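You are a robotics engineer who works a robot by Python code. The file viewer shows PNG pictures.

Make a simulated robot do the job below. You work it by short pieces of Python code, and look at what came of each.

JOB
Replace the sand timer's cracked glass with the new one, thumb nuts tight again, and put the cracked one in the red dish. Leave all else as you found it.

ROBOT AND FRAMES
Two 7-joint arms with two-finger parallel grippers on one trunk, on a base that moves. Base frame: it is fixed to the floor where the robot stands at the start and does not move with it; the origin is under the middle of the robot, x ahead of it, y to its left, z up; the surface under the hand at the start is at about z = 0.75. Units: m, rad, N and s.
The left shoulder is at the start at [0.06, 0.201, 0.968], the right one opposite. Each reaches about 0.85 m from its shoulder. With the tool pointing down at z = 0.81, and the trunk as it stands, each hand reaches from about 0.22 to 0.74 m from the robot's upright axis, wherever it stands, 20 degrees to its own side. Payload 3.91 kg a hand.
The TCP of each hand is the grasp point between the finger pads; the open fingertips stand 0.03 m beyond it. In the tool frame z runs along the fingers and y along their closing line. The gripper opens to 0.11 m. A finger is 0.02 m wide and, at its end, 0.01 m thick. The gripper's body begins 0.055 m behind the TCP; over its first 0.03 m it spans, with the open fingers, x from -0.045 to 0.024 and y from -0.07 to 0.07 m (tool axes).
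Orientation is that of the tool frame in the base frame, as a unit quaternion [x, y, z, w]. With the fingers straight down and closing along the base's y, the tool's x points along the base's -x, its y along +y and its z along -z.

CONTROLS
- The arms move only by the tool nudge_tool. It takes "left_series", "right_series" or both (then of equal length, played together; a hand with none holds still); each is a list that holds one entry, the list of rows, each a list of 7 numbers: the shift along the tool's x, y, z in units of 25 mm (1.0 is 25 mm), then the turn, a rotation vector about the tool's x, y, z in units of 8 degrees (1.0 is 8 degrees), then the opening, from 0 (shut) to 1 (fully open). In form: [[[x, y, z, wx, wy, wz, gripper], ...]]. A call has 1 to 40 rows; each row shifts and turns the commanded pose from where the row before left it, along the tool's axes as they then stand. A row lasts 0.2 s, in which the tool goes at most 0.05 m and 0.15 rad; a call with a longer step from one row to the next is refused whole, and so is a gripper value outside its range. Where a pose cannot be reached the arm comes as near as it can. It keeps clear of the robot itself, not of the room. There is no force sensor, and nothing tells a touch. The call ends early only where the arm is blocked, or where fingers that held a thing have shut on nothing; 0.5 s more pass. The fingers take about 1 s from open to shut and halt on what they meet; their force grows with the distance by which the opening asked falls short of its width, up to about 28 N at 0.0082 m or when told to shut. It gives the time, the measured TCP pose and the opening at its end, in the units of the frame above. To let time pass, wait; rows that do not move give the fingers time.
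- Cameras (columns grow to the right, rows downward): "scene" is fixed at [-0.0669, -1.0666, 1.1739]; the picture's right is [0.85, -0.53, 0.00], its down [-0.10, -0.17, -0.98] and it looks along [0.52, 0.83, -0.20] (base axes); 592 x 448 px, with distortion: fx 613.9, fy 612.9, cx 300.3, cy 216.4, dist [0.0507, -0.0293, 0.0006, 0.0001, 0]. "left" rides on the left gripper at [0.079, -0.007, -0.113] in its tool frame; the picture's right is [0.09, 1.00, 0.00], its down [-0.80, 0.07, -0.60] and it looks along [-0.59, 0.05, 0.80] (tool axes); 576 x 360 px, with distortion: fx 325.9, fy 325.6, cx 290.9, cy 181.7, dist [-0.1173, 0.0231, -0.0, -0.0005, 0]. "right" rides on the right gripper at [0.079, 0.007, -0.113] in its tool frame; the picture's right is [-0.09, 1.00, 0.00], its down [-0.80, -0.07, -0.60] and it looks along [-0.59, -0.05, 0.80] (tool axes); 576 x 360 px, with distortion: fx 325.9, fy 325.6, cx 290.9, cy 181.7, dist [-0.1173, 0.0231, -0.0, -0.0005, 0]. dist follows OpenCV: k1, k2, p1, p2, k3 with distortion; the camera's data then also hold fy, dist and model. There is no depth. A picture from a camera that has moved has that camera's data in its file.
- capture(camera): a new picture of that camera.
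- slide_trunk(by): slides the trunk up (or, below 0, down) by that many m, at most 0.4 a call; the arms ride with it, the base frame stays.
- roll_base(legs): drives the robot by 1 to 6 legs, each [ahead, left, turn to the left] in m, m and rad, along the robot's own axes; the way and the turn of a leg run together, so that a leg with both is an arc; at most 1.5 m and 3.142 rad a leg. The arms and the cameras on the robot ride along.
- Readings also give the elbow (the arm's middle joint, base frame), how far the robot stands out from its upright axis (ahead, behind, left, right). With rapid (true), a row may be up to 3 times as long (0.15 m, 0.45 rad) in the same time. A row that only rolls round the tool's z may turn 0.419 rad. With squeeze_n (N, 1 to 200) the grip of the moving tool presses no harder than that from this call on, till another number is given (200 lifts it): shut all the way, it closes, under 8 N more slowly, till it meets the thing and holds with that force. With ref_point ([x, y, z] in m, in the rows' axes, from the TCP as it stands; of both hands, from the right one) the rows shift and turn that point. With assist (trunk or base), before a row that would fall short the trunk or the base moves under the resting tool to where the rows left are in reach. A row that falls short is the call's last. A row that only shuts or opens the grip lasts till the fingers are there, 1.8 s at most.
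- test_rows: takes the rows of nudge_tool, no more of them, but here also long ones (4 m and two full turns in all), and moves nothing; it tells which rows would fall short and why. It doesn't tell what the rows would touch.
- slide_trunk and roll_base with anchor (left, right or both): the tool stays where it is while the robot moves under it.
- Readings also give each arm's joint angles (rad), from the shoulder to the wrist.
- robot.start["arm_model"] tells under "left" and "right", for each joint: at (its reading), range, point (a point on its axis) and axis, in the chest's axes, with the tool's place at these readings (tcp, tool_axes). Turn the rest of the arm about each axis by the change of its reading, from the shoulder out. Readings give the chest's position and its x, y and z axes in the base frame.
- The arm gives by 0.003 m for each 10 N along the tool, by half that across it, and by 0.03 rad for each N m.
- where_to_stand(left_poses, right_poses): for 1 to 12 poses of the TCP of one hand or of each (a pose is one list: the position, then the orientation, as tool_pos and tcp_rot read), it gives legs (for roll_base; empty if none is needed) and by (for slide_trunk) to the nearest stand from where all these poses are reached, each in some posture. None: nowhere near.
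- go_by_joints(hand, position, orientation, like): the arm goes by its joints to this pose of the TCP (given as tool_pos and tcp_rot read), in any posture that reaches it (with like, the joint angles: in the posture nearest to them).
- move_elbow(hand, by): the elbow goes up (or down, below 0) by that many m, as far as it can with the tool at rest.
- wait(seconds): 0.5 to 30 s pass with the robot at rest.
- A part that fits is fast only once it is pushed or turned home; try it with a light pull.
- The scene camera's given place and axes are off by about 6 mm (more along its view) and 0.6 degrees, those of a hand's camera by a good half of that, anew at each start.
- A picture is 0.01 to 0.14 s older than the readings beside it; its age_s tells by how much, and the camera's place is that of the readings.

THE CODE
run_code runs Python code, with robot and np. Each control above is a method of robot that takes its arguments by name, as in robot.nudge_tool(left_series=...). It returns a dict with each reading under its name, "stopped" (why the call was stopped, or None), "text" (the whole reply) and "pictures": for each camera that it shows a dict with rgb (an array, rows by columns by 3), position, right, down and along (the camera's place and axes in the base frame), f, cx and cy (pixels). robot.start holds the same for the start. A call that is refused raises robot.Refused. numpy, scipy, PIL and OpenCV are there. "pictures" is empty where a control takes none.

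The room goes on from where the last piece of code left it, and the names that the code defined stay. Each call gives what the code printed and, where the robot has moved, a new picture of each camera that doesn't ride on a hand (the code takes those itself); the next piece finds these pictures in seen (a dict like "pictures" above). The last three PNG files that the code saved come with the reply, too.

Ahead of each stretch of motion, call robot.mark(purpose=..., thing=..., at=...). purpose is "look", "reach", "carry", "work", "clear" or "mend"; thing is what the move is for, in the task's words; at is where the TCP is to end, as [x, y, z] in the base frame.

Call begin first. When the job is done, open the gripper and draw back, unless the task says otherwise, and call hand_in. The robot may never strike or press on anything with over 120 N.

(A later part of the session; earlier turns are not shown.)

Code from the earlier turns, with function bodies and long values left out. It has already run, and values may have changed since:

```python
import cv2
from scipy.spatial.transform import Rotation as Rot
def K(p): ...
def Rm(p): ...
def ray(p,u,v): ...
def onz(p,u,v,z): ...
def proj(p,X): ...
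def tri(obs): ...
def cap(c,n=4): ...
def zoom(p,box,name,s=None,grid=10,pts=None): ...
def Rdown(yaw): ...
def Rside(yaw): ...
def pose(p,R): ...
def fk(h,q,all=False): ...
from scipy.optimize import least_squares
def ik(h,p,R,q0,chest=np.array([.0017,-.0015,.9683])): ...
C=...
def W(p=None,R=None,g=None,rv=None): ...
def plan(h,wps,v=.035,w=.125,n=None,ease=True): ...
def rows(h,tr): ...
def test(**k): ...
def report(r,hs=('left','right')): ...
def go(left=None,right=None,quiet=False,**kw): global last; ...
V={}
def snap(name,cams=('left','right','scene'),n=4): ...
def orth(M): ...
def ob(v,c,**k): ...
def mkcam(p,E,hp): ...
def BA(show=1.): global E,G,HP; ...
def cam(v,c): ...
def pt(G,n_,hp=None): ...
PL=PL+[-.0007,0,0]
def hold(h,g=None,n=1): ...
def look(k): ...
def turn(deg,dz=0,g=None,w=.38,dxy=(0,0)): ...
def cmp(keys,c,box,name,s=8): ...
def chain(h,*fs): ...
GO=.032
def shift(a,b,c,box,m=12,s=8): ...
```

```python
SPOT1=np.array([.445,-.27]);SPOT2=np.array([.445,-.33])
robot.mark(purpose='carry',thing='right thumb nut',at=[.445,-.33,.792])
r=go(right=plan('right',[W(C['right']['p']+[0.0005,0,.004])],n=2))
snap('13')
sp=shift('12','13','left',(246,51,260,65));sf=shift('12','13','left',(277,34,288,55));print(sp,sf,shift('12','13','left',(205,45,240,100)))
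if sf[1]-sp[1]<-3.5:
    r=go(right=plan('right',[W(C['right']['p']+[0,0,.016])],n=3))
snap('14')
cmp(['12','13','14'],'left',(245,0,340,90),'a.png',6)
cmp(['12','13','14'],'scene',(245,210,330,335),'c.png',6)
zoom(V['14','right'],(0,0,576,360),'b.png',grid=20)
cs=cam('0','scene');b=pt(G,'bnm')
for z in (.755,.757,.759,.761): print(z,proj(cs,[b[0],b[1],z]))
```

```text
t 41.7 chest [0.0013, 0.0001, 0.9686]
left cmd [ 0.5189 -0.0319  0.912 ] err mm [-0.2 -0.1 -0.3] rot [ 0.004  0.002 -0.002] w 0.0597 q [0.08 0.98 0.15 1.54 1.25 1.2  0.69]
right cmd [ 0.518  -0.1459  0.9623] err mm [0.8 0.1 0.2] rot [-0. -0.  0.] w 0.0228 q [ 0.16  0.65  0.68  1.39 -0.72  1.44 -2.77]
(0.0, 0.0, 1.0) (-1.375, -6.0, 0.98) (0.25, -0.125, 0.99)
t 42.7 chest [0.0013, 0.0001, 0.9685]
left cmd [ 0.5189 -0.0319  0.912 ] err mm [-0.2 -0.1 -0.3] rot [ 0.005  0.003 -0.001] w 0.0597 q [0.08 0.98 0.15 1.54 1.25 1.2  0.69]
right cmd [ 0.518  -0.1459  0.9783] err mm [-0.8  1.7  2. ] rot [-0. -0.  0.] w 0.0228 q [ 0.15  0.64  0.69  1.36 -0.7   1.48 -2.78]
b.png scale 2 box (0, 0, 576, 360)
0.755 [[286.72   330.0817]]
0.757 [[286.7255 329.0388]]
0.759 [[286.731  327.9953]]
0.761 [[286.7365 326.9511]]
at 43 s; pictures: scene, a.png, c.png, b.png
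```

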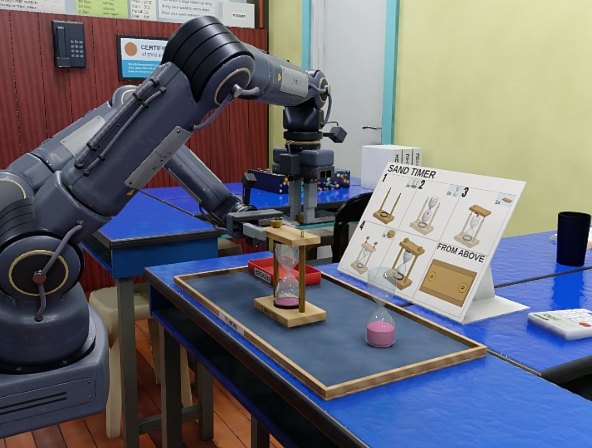

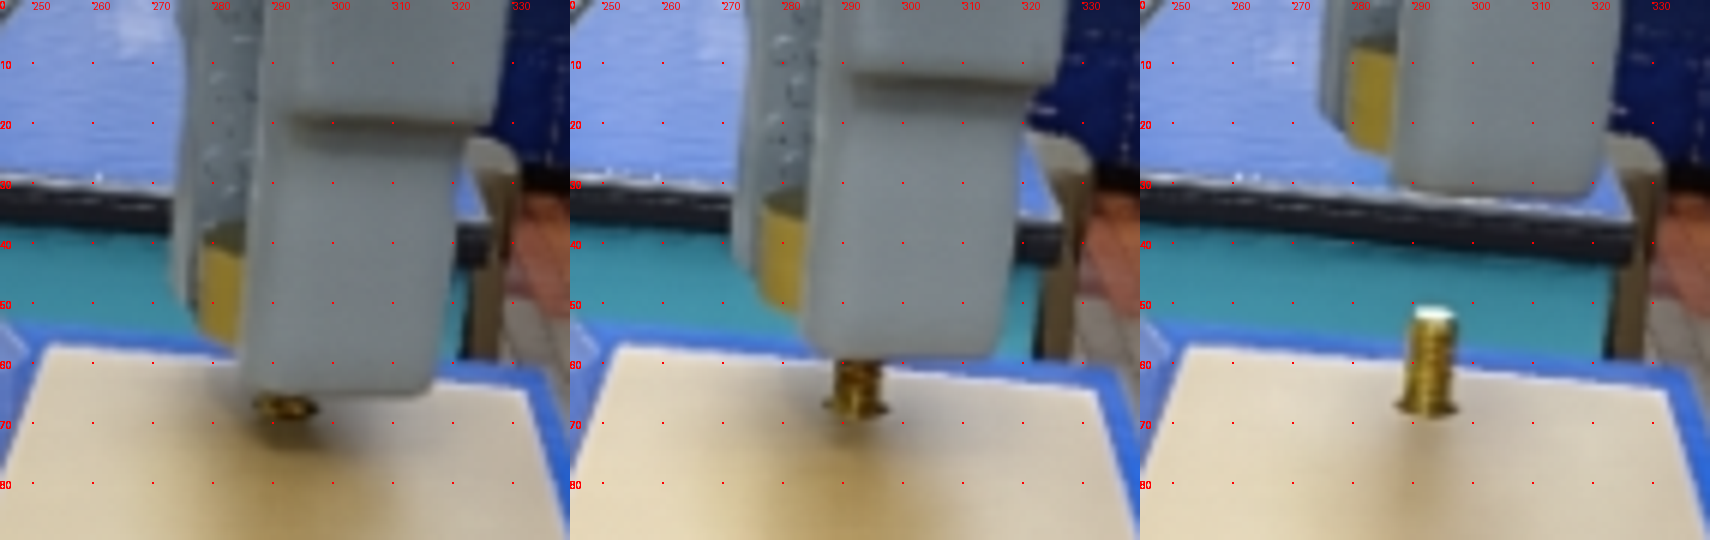

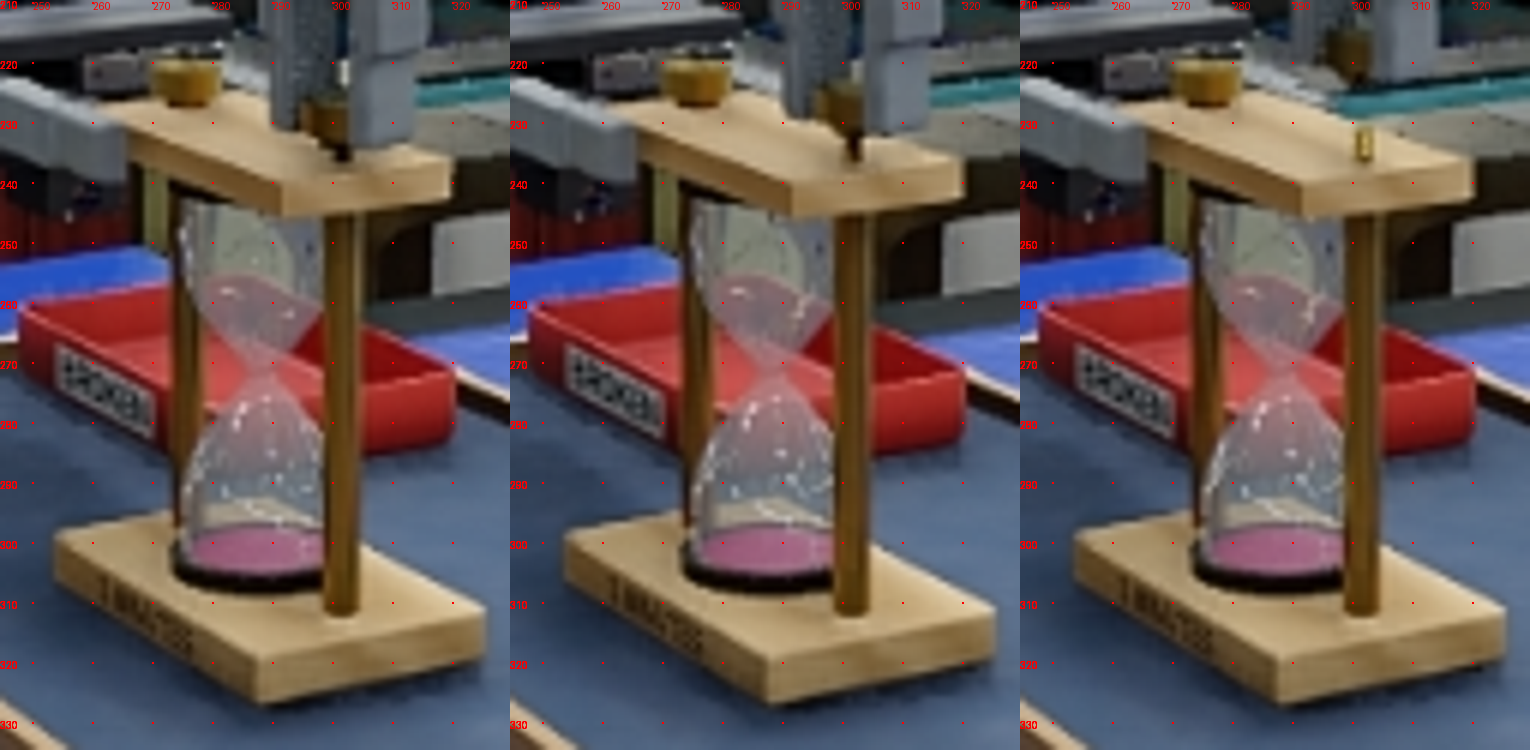

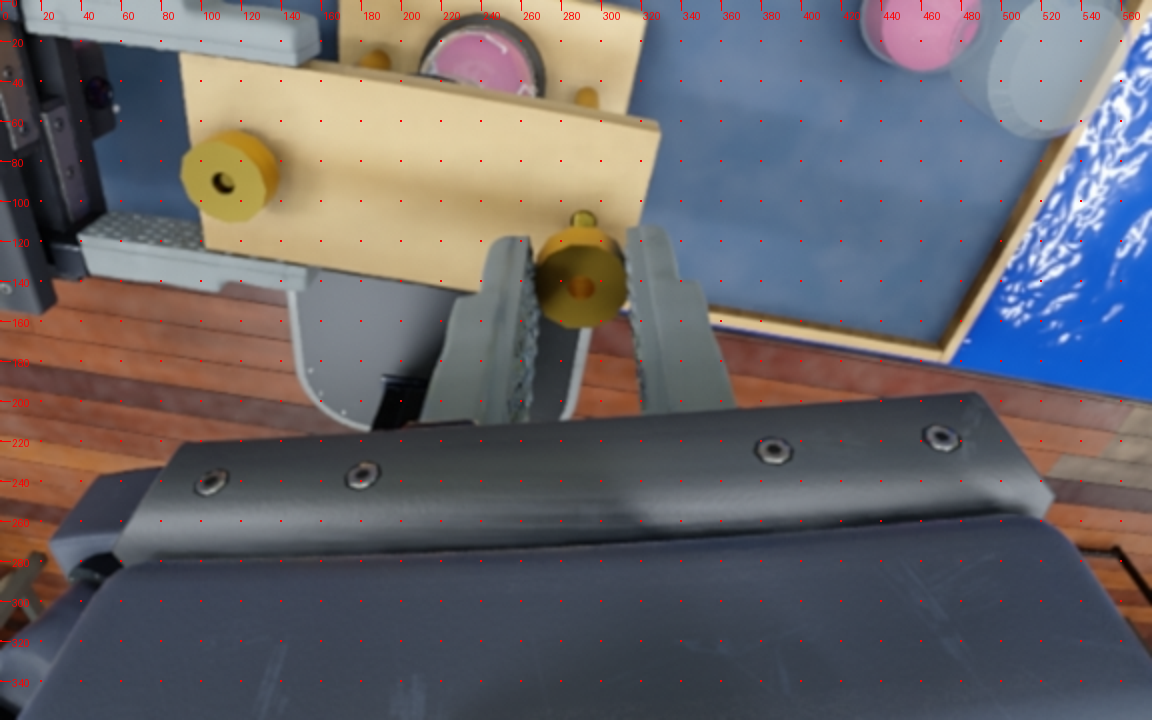

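```python
def track(a,b,c,uv,r_=6):
    u,v=int(round(uv[0])),int(round(uv[1]));return shift(a,b,c,(u-r_,v-r_,u+r_+1,v+r_+1),m=6)
def timer_delta(a,b,lf,sf):
    cl=cam('2','left');cs=cam('0','scene');O=[]
    for n_ in lf: O.append((cl,n_,track(a,b,'left',proj(cl,pt(G,n_))[0])))
    for n_ in sf: O.append((cs,n_,track(a,b,'scene',proj(cs,pt(G,n_))[0],5)))
    for o in O: print(o[0]['cam'],o[1],o[2])
    return O
O=timer_delta('2','14',['tfm','tnm','tfp','tnp','nutp','bfm','bnm','gt'],['bnm','bnp','bfm','tnm','tfm','nutp','gs'])
print('bg',shift('2','14','left',(380,10,440,80)),shift('2','14','left',(20,20,100,120)))
def f(x):
    r=[]
    for c,n_,s in O:
        X=pt(G,n_);X2=X if n_[0]=='g' else Rot.from_rotvec(x[3:6]).apply(X-PL)+PL+x[:3]
        if c['cam']=='left': X2=Rot.from_rotvec(-x[9:12]).apply(X2-PL-x[6:9])+PL
        r+=list((proj(c,X2)[0]-proj(c,X)[0]-s[:2])/.2)
    return np.r_[r,(x[6:9]-[-.0007,0,0])/.0007,x[9:]/.004]
s=least_squares(f,np.zeros(12),x_scale=.001,loss='soft_l1');print(s.x)
for n_ in ['bnm','bnp','bfm','bfp']:
    X=pt(G,n_)-[0,0,.015];print(n_,Rot.from_rotvec(s.x[3:6]).apply(X-PL)+PL+s.x[:3]-X)
zoom(V['14','left'],(180,0,400,225),'a.png')
```

```text
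left tfm (-0.625, -3.375, 0.96)
left tnm (0.0, -3.125, 0.95)
left tfp (1.75, 0.375, 0.77)
left tnp (-3.625, -1.125, 0.56)
left nutp (-1.875, 0.0, 0.97)
left bfm (0.0, -4.0, 1.0)
left bnm (-0.25, -4.25, 1.0)
left gt (0.25, -1.25, 0.99)
scene bnm (0.875, -0.375, 0.99)
scene bnp (1.0, 0.5, 0.98)
scene bfm (1.0, -0.375, 0.99)
scene tnm (0.125, -0.875, 0.95)
scene tfm (0.375, -0.375, 0.98)
scene nutp (-0.125, 0.0, 0.83)
scene gs (0.0, 0.0, 0.99)
bg (0.75, -2.5, 0.99) (-1.0, -0.75, 0.99)
[ 0.0002 -0.0006 -0.0005 -0.0145 -0.0001  0.0009 -0.0004  0.001   0.0004
  0.006  -0.0027  0.0015]
bnm [ 0.0004 -0.0028  0.0015]
bnp [ 0.0003 -0.0028 -0.0006]
bfm [ 0.0004 -0.0027  0.0015]
bfp [ 0.0003 -0.0027 -0.0005]
a.png scale 5 box (180, 0, 400, 225)
at 43 s; pictures: a.png
```

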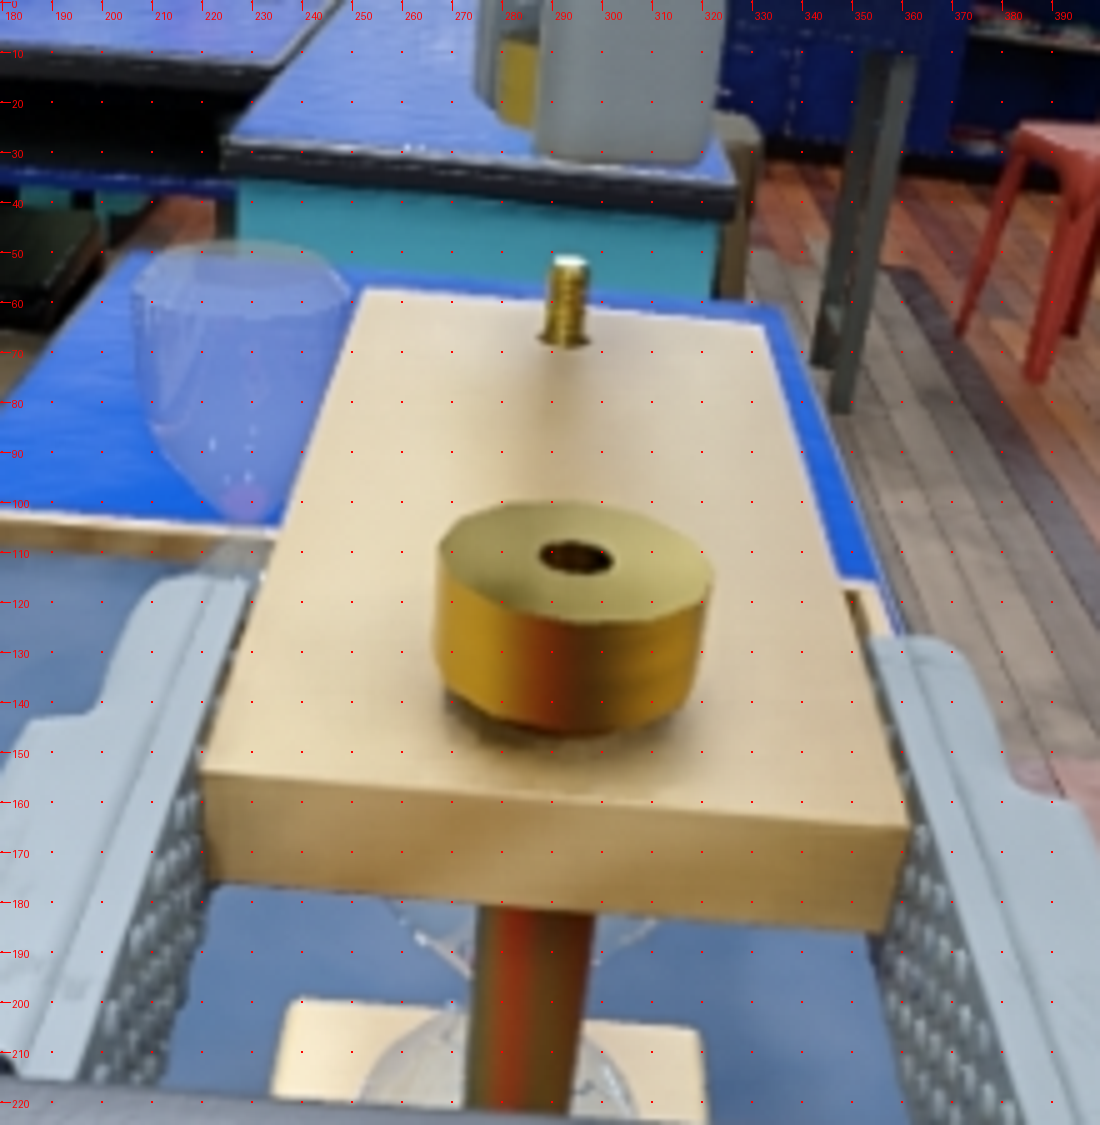

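```python
tr=plan('right',[W([.475,-.25,.955],rv=[0,0,np.radians(-80)]),W([.446,-.327,.85],rv=[0,0,np.radians(-62)]),W([.445,-.33,.803],rv=[0,0,np.radians(-8)])],w=.14,v=.03)
tr=chain('right',lambda:tr,lambda:plan('right',[W([.445,-.33,.7922])],n=2))
PL=PL+[0,-.0022,0];RL=Rot.from_rotvec([.018,0,0])*C['left']['R']
tl=plan('left',[W(PL,RL)],n=len(tr))
test(left=tl,right=tr)
r=go(left=tl,right=tr)
snap('15')
zoom(V['15','left'],(180,0,400,225),'a.png')
zoom(V['15','right'],(200,60,385,205),'b.png',s=5)
zoom(V['15','scene'],(290,320,380,390),'c.png',s=10)
```

```text
every row is in reach
t 48.4 chest [0.0013, -0.0002, 0.9684]
left cmd [ 0.5189 -0.0341  0.912 ] err mm [ 0.2 -0.6 -1.6] rot [0.    0.002 0.004] w 0.0597 q [0.08 0.97 0.15 1.55 1.25 1.19 0.7 ]
right cmd [ 0.445  -0.33    0.7922] err mm [-1.2  2.2  1.3] rot [0.001 0.003 0.003] w 0.0228 q [ 0.34  0.54  0.09  1.8  -0.55  0.78 -0.64]
a.png scale 5 box (180, 0, 400, 225)
b.png scale 5 box (200, 60, 385, 205)
c.png scale 10 box (290, 320, 380, 390)
at 48 s; pictures: scene, a.png, b.png, c.png
```

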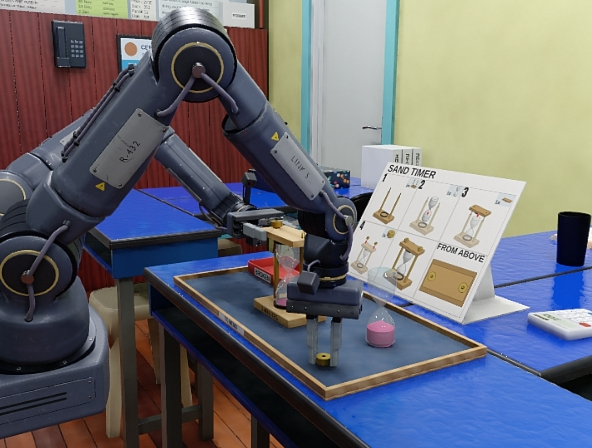

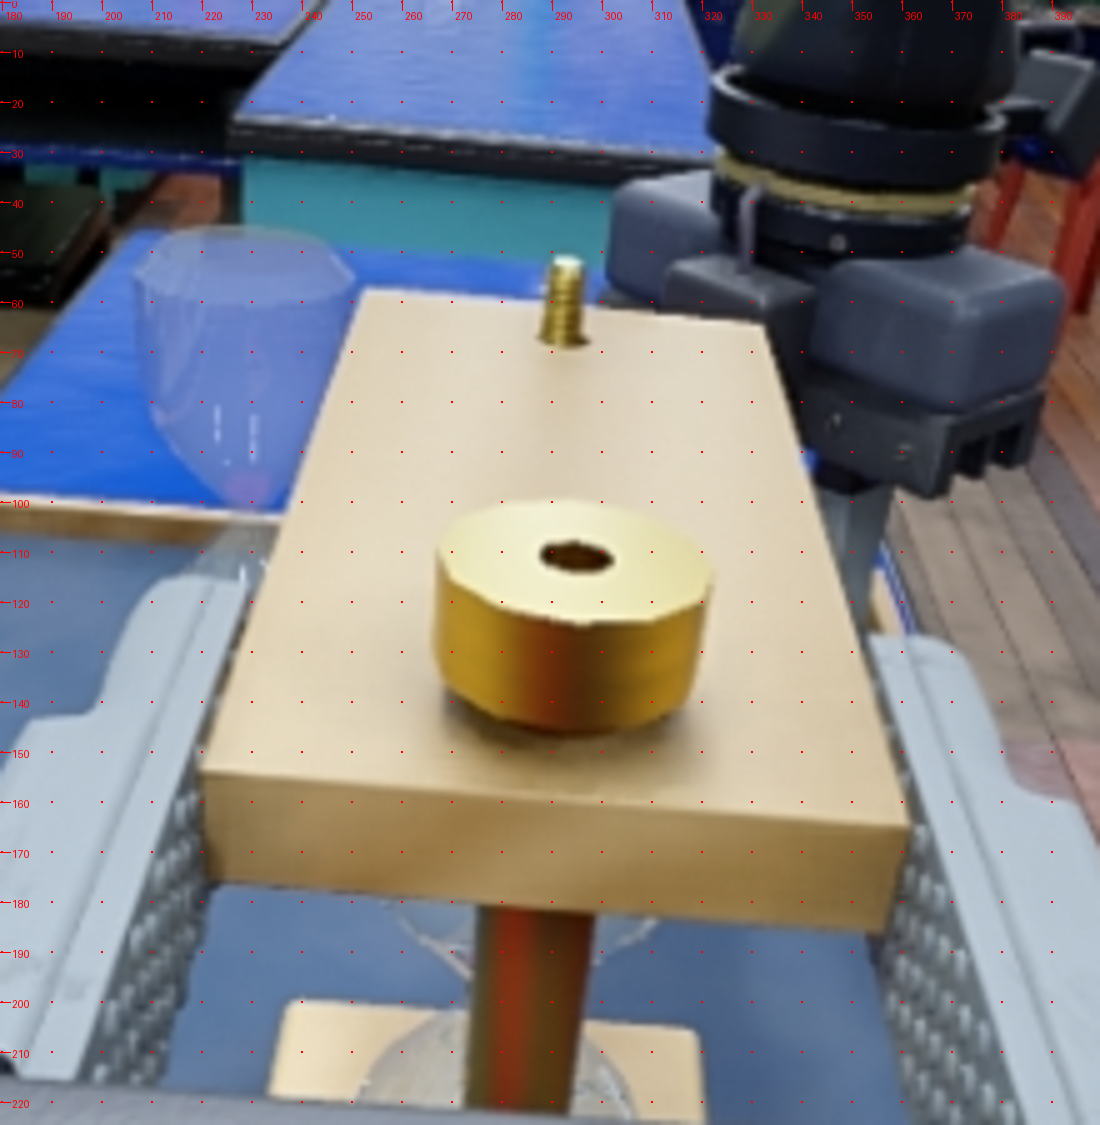

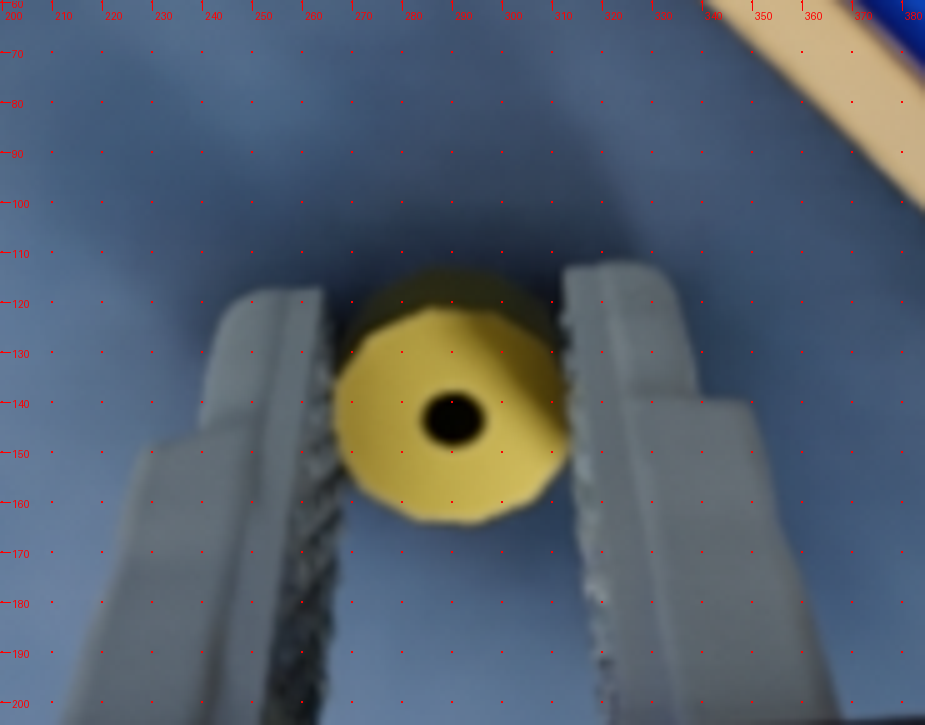

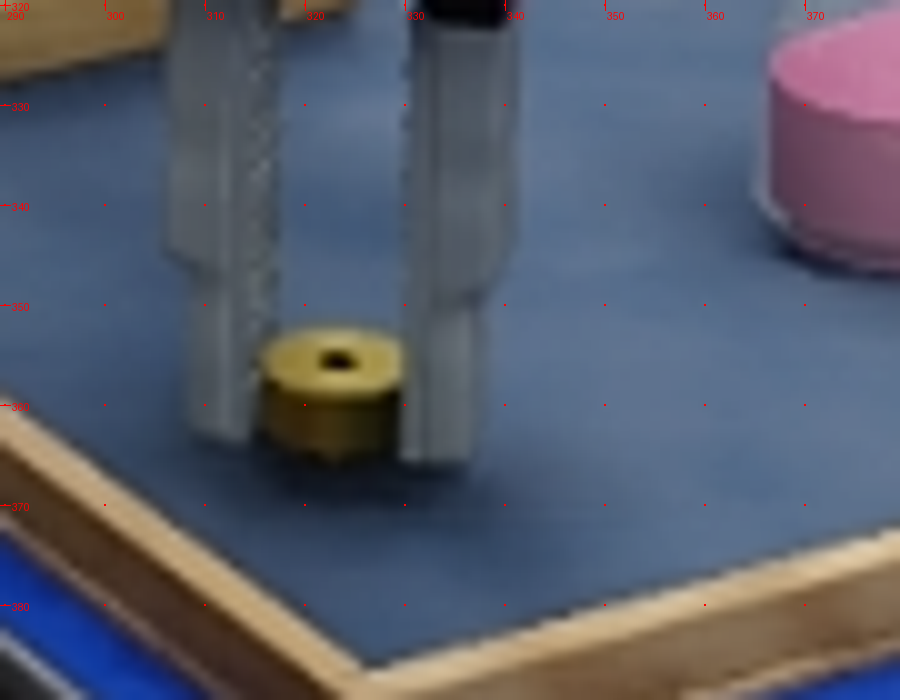

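```python
cs=cam('0','scene')
X,e=tri([(cam('15','scene'),323.3,355.6),(cam('15','right'),290.3,143.3)]);print('nut top',X,e)
g=pt(G,'gs');d=g[:2]-cs['position'][:2];d/=np.linalg.norm(d)
for rr in (.019,.022):
  for z in (.757,.759,.761): print(rr,z,proj(cs,np.r_[g[:2]-rr*d,z]), proj(cam('1','left'),np.r_[g[:2]+[0,rr],z]))
print(onz(cs,365.5,338,.77),onz(cs,394.6,339.5,.77))
def ring(c,r,z,n=36): return np.array([[c[0]+r*np.cos(a),c[1]+r*np.sin(a),z] for a in np.linspace(0,2*np.pi,n,endpoint=False)])
M=np.vstack([ring(g,.0235,.880),ring(g,.0235,.764),ring(g,.020,.760),ring(g,.020,.884)])
zoom(cs,(350,255,420,360),'c.png',pts=proj(cs,M))
zoom(cam('1','left'),(205,25,275,135),'a.png',pts=proj(cam('1','left'),M))
```

```text
nut top [ 0.4428 -0.3305  0.7765] [0.0011, 0.0011]
0.019 0.757 [[379.2809 345.9476]] [[236.1118 127.0491]]
0.019 0.759 [[379.3174 344.8366]] [[236.1088 125.8889]]
0.019 0.761 [[379.354  343.7249]] [[236.106  124.7237]]
0.022 0.757 [[379.258  346.6467]] [[235.8924 127.9534]]
0.022 0.759 [[379.2946 345.5328]] [[235.8888 126.7894]]
0.022 0.761 [[379.3312 344.4182]] [[235.8853 125.6204]]
[ 0.5522 -0.2956  0.77  ] [ 0.5906 -0.3258  0.77  ]
c.png scale 11 box (350, 255, 420, 360)
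a.png scale 10 box (205, 25, 275, 135)
at 48 s; pictures: c.png, a.png
```

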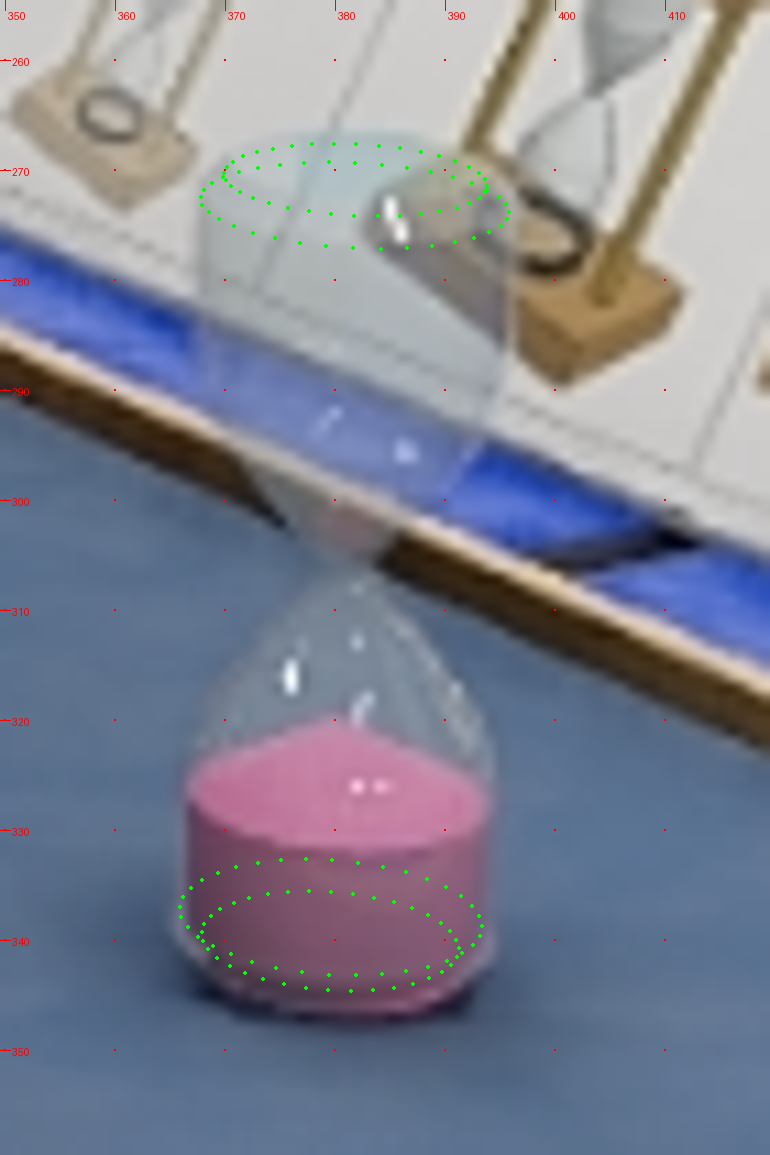

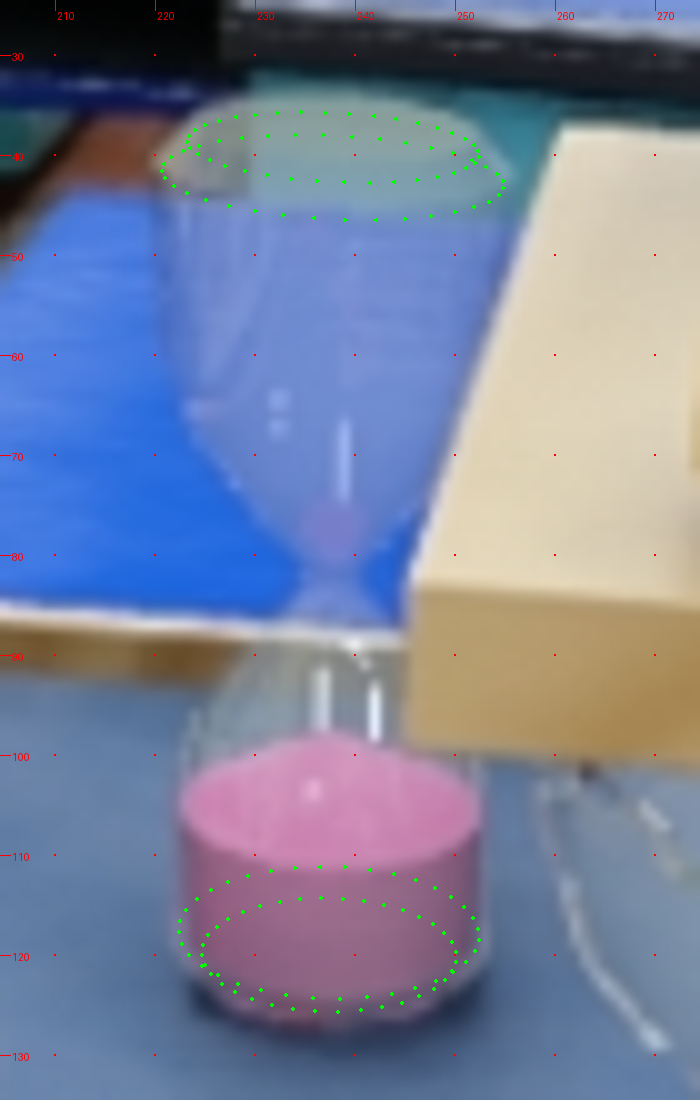

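```python
r=go(right=plan('right',[W([.445,-.33,.7865])],n=2))
snap('16',('right','scene'))
print(shift('15','16','scene',(306,345,340,368)),shift('15','16','right',(275,128,305,158)), proj(cs,X-[0,0,.0057])-proj(cs,X))
cmp(['15','16'],'scene',(295,330,355,385),'c.png',12)
```

```text
t 49.1 chest [0.0012, -0.0, 0.9685]
left cmd [ 0.5189 -0.0341  0.912 ] err mm [ 0.  -0.6 -1.6] rot [0.    0.002 0.004] w 0.0597 q [0.08 0.97 0.15 1.55 1.25 1.19 0.7 ]
right cmd [ 0.445  -0.33    0.7865] err mm [-0.6  1.1  2.4] rot [0.004 0.001 0.003] w 0.0228 q [ 0.35  0.55  0.09  1.8  -0.56  0.77 -0.64]
(0.875, 2.375, 0.97) (0.0, 0.0, 1.0) [[-0.0563  3.4421]]
at 49 s; pictures: scene, c.png
```

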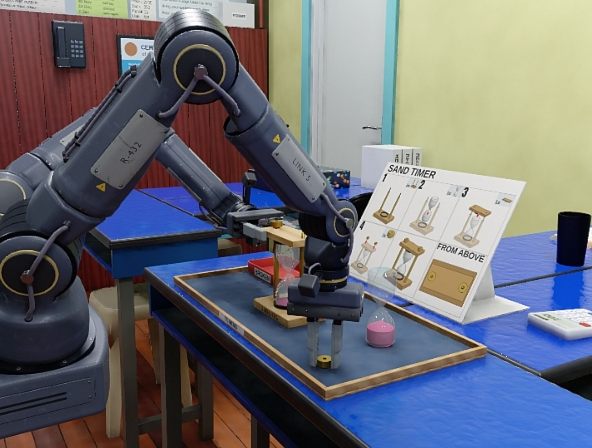

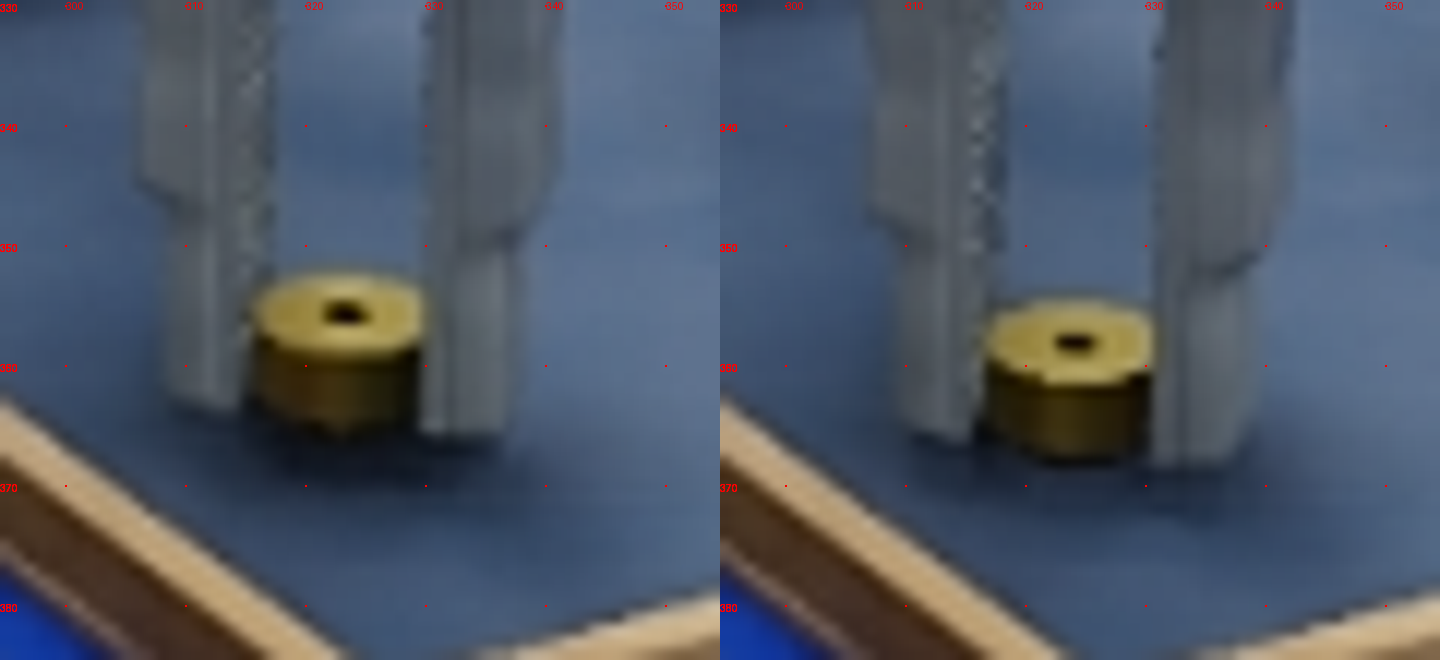

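```python
N1=dict(p=C['right']['p'].copy(),R=C['right']['R'])
robot.mark(purpose='clear',thing='right thumb nut',at=[.445,-.33,.82])
r=go(right=hold('right',.038),quiet=True); snap('17',('right','scene'))
AP=np.array([.5202,-.0497,.9515])
robot.mark(purpose='reach',thing='left thumb nut',at=list(AP))
tr=plan('right',[W([.445,-.33,.82]),W([.452,-.30,.93],rv=[0,0,np.radians(-55)]),W([.49,-.19,1.0],rv=[0,0,np.radians(-60)]),W([AP[0],AP[1]-.008,.995],rv=[0,0,np.radians(-60)]),W([AP[0],AP[1],.972],rv=[0,0,np.radians(-5)],g=.034)],w=.14,v=.03)
test(right=chain('right',lambda:tr,lambda:plan('right',[W(AP)],n=1),lambda:plan('right',[W(rv=[0,0,np.radians(330)])],n=8,ease=False)))
r=go(right=tr)
look('18')
```

```text
every row is in reach
t 55.9 chest [0.0014, 0.0005, 0.9684]
left cmd [ 0.5189 -0.0341  0.912 ] err mm [ 0.  -0.3 -1.6] rot [-0.002  0.002  0.002] w 0.0597 q [0.08 0.97 0.15 1.55 1.25 1.19 0.7 ]
right cmd [ 0.5202 -0.0497  0.972 ] err mm [-0.3  1.   1.4] rot [ 0.003  0.003 -0.002] w 0.0334 q [-0.57  0.7  -0.22  1.25 -0.18  1.34  2.82]
a.png scale 5 box (180, 0, 400, 215)
b.png scale 5 box (200, 60, 385, 205)
c.png scale 6 box (225, 170, 375, 335)
at 56 s; pictures: scene, a.png, b.png, c.png
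```

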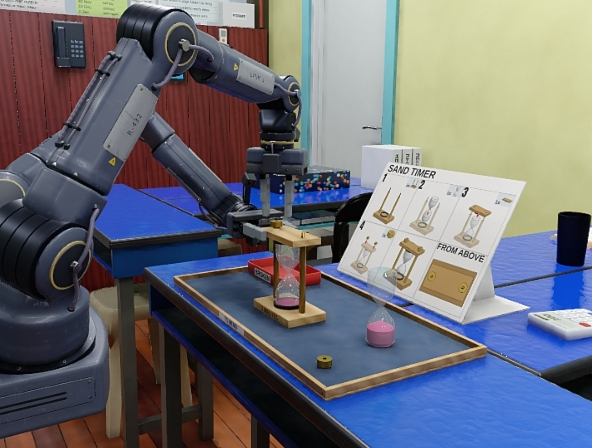

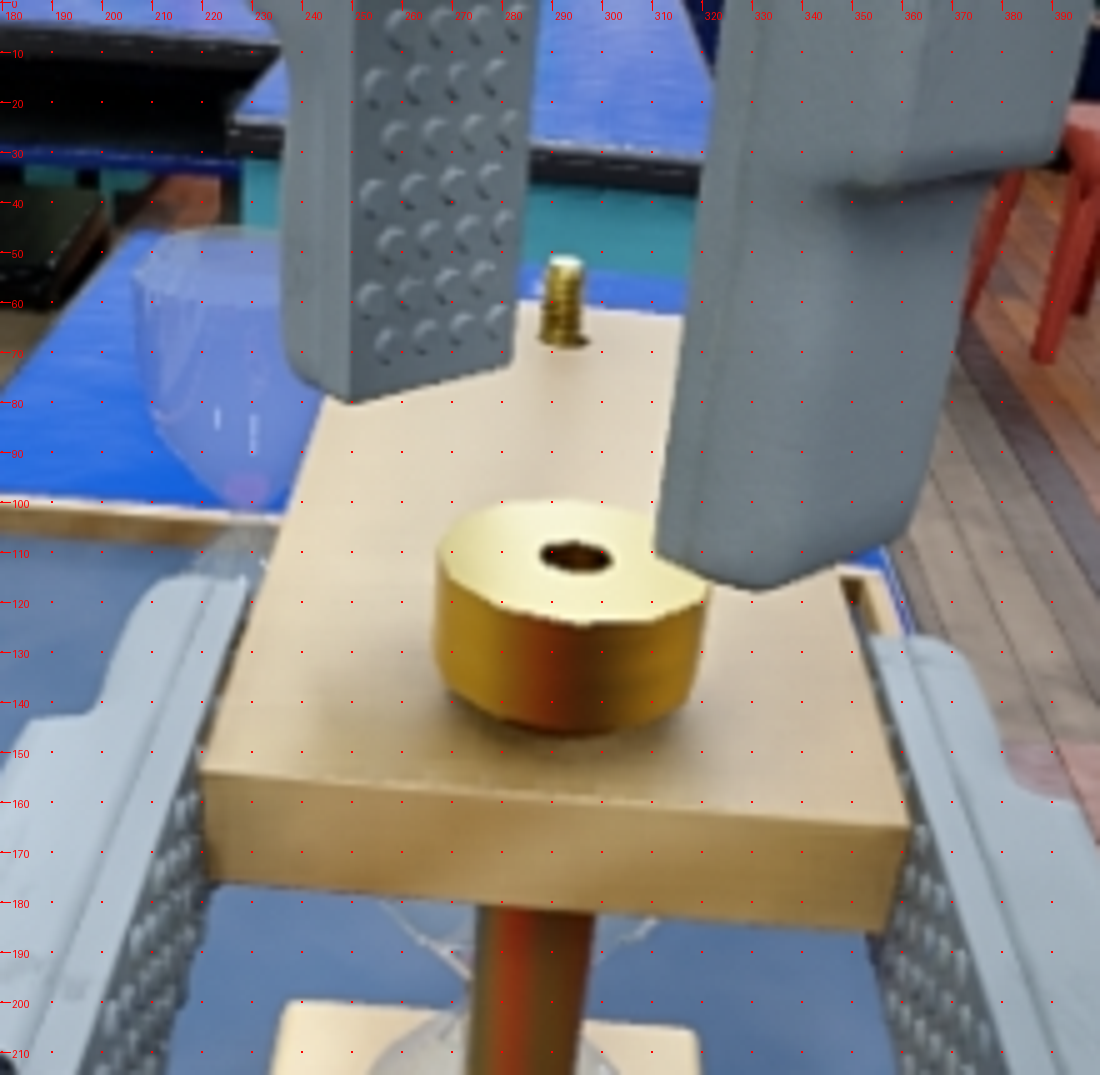

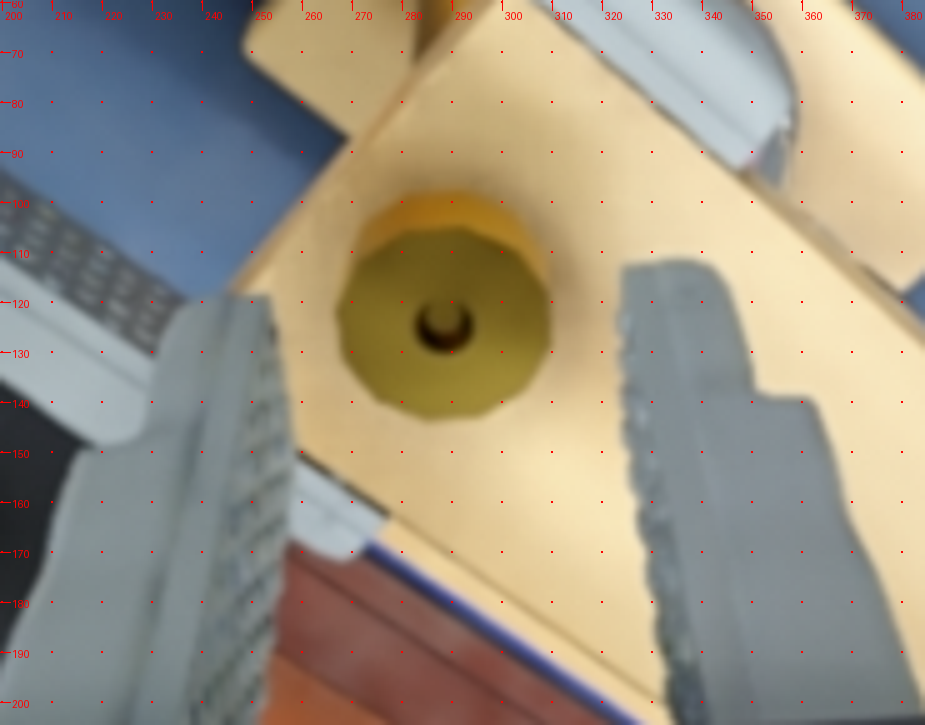

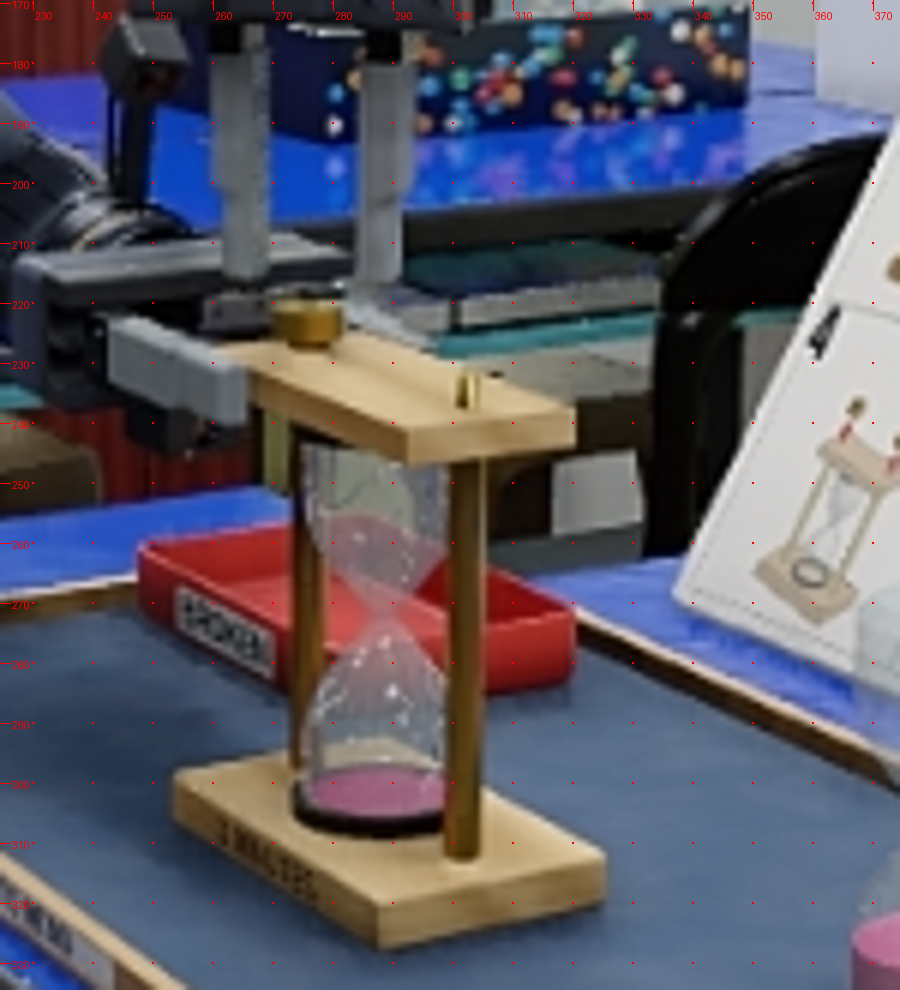

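```python
def toolcam(h):
    return mkcam(V['2',h],E,{h:(np.zeros(3),Rot.identity(),0)})
TR=toolcam('right');TL=toolcam('left')
d=onz(TR,288.5,124.7,.0392);print(d, onz(TR,290,141.8,.0186))
dw=C['right']['R'].apply([d[0],d[1],0]);print(dw)
AP=AP+dw*.8+[0,0,.0005]
GO=.030
r=go(right=chain('right',lambda:plan('right',[W(AP,g=GO)],n=3),lambda:hold('right',0)))
snap('19')
robot.mark(purpose='work',thing='left thumb nut',at=list(map(float,AP+[0,0,.004])))
r=go(right=turn(330,.001,w=.36))
snap('20')
def rep(a,b): print('plate',shift(a,b,'left',(214,146,228,160)),shift(a,b,'left',(352,158,368,172)),'bg',shift(a,b,'left',(20,20,100,120)),'base',shift(a,b,'scene',(275,305,328,330)))
rep('18','19');rep('18','20')
cmp(['19','20'],'left',(210,40,380,210),'a.png',4)
cmp(['3','19','20'],'right',(250,100,330,175),'b.png',6)
cmp(['18','19','20'],'scene',(230,160,330,335),'c.png',5)
```

```text
[-0.0005 -0.001   0.0392] [ 0.0007 -0.0001  0.0186]
[-0.001   0.0003  0.    ]
t 57.9 chest [0.0015, 0.0005, 0.9684]
left cmd [ 0.5189 -0.0341  0.912 ] err mm [-0.2 -0.4 -1.6] rot [-0.002  0.002  0.002] w 0.0597 q [0.08 0.97 0.15 1.55 1.25 1.19 0.7 ]
right cmd [ 0.5194 -0.0494  0.952 ] err mm [-0.9  0.7  2. ] rot [ 0.002  0.005 -0.002] w 0.023 q [-0.56  0.71 -0.23  1.3  -0.18  1.28  2.82]
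t 61.9 chest [0.0016, 0.0006, 0.9685]
left cmd [ 0.5189 -0.0341  0.912 ] err mm [-0.6 -0.4 -0.6] rot [-0.002  0.002  0.002] w 0.0597 q [0.06 0.97 0.13 1.55 1.27 1.2  0.69]
right cmd [ 0.5194 -0.0494  0.953 ] err mm [-2.8  1.2  1.5] rot [ 0.    -0.004  0.002] w 0.023 q [ 0.06  0.87  0.91  1.31 -0.91  1.55 -2.5 ]
plate (0.0, 0.0, 1.0) (0.0, 0.125, 1.0) bg (-0.375, 0.125, 1.0) base (0.0, 0.0, 1.0)
plate (0.125, -0.125, 1.0) (0.0, 0.125, 0.99) bg (-0.125, 0.5, 1.0) base (0.0, 0.0, 1.0)
at 62 s; pictures: scene, a.png, b.png, c.png
```

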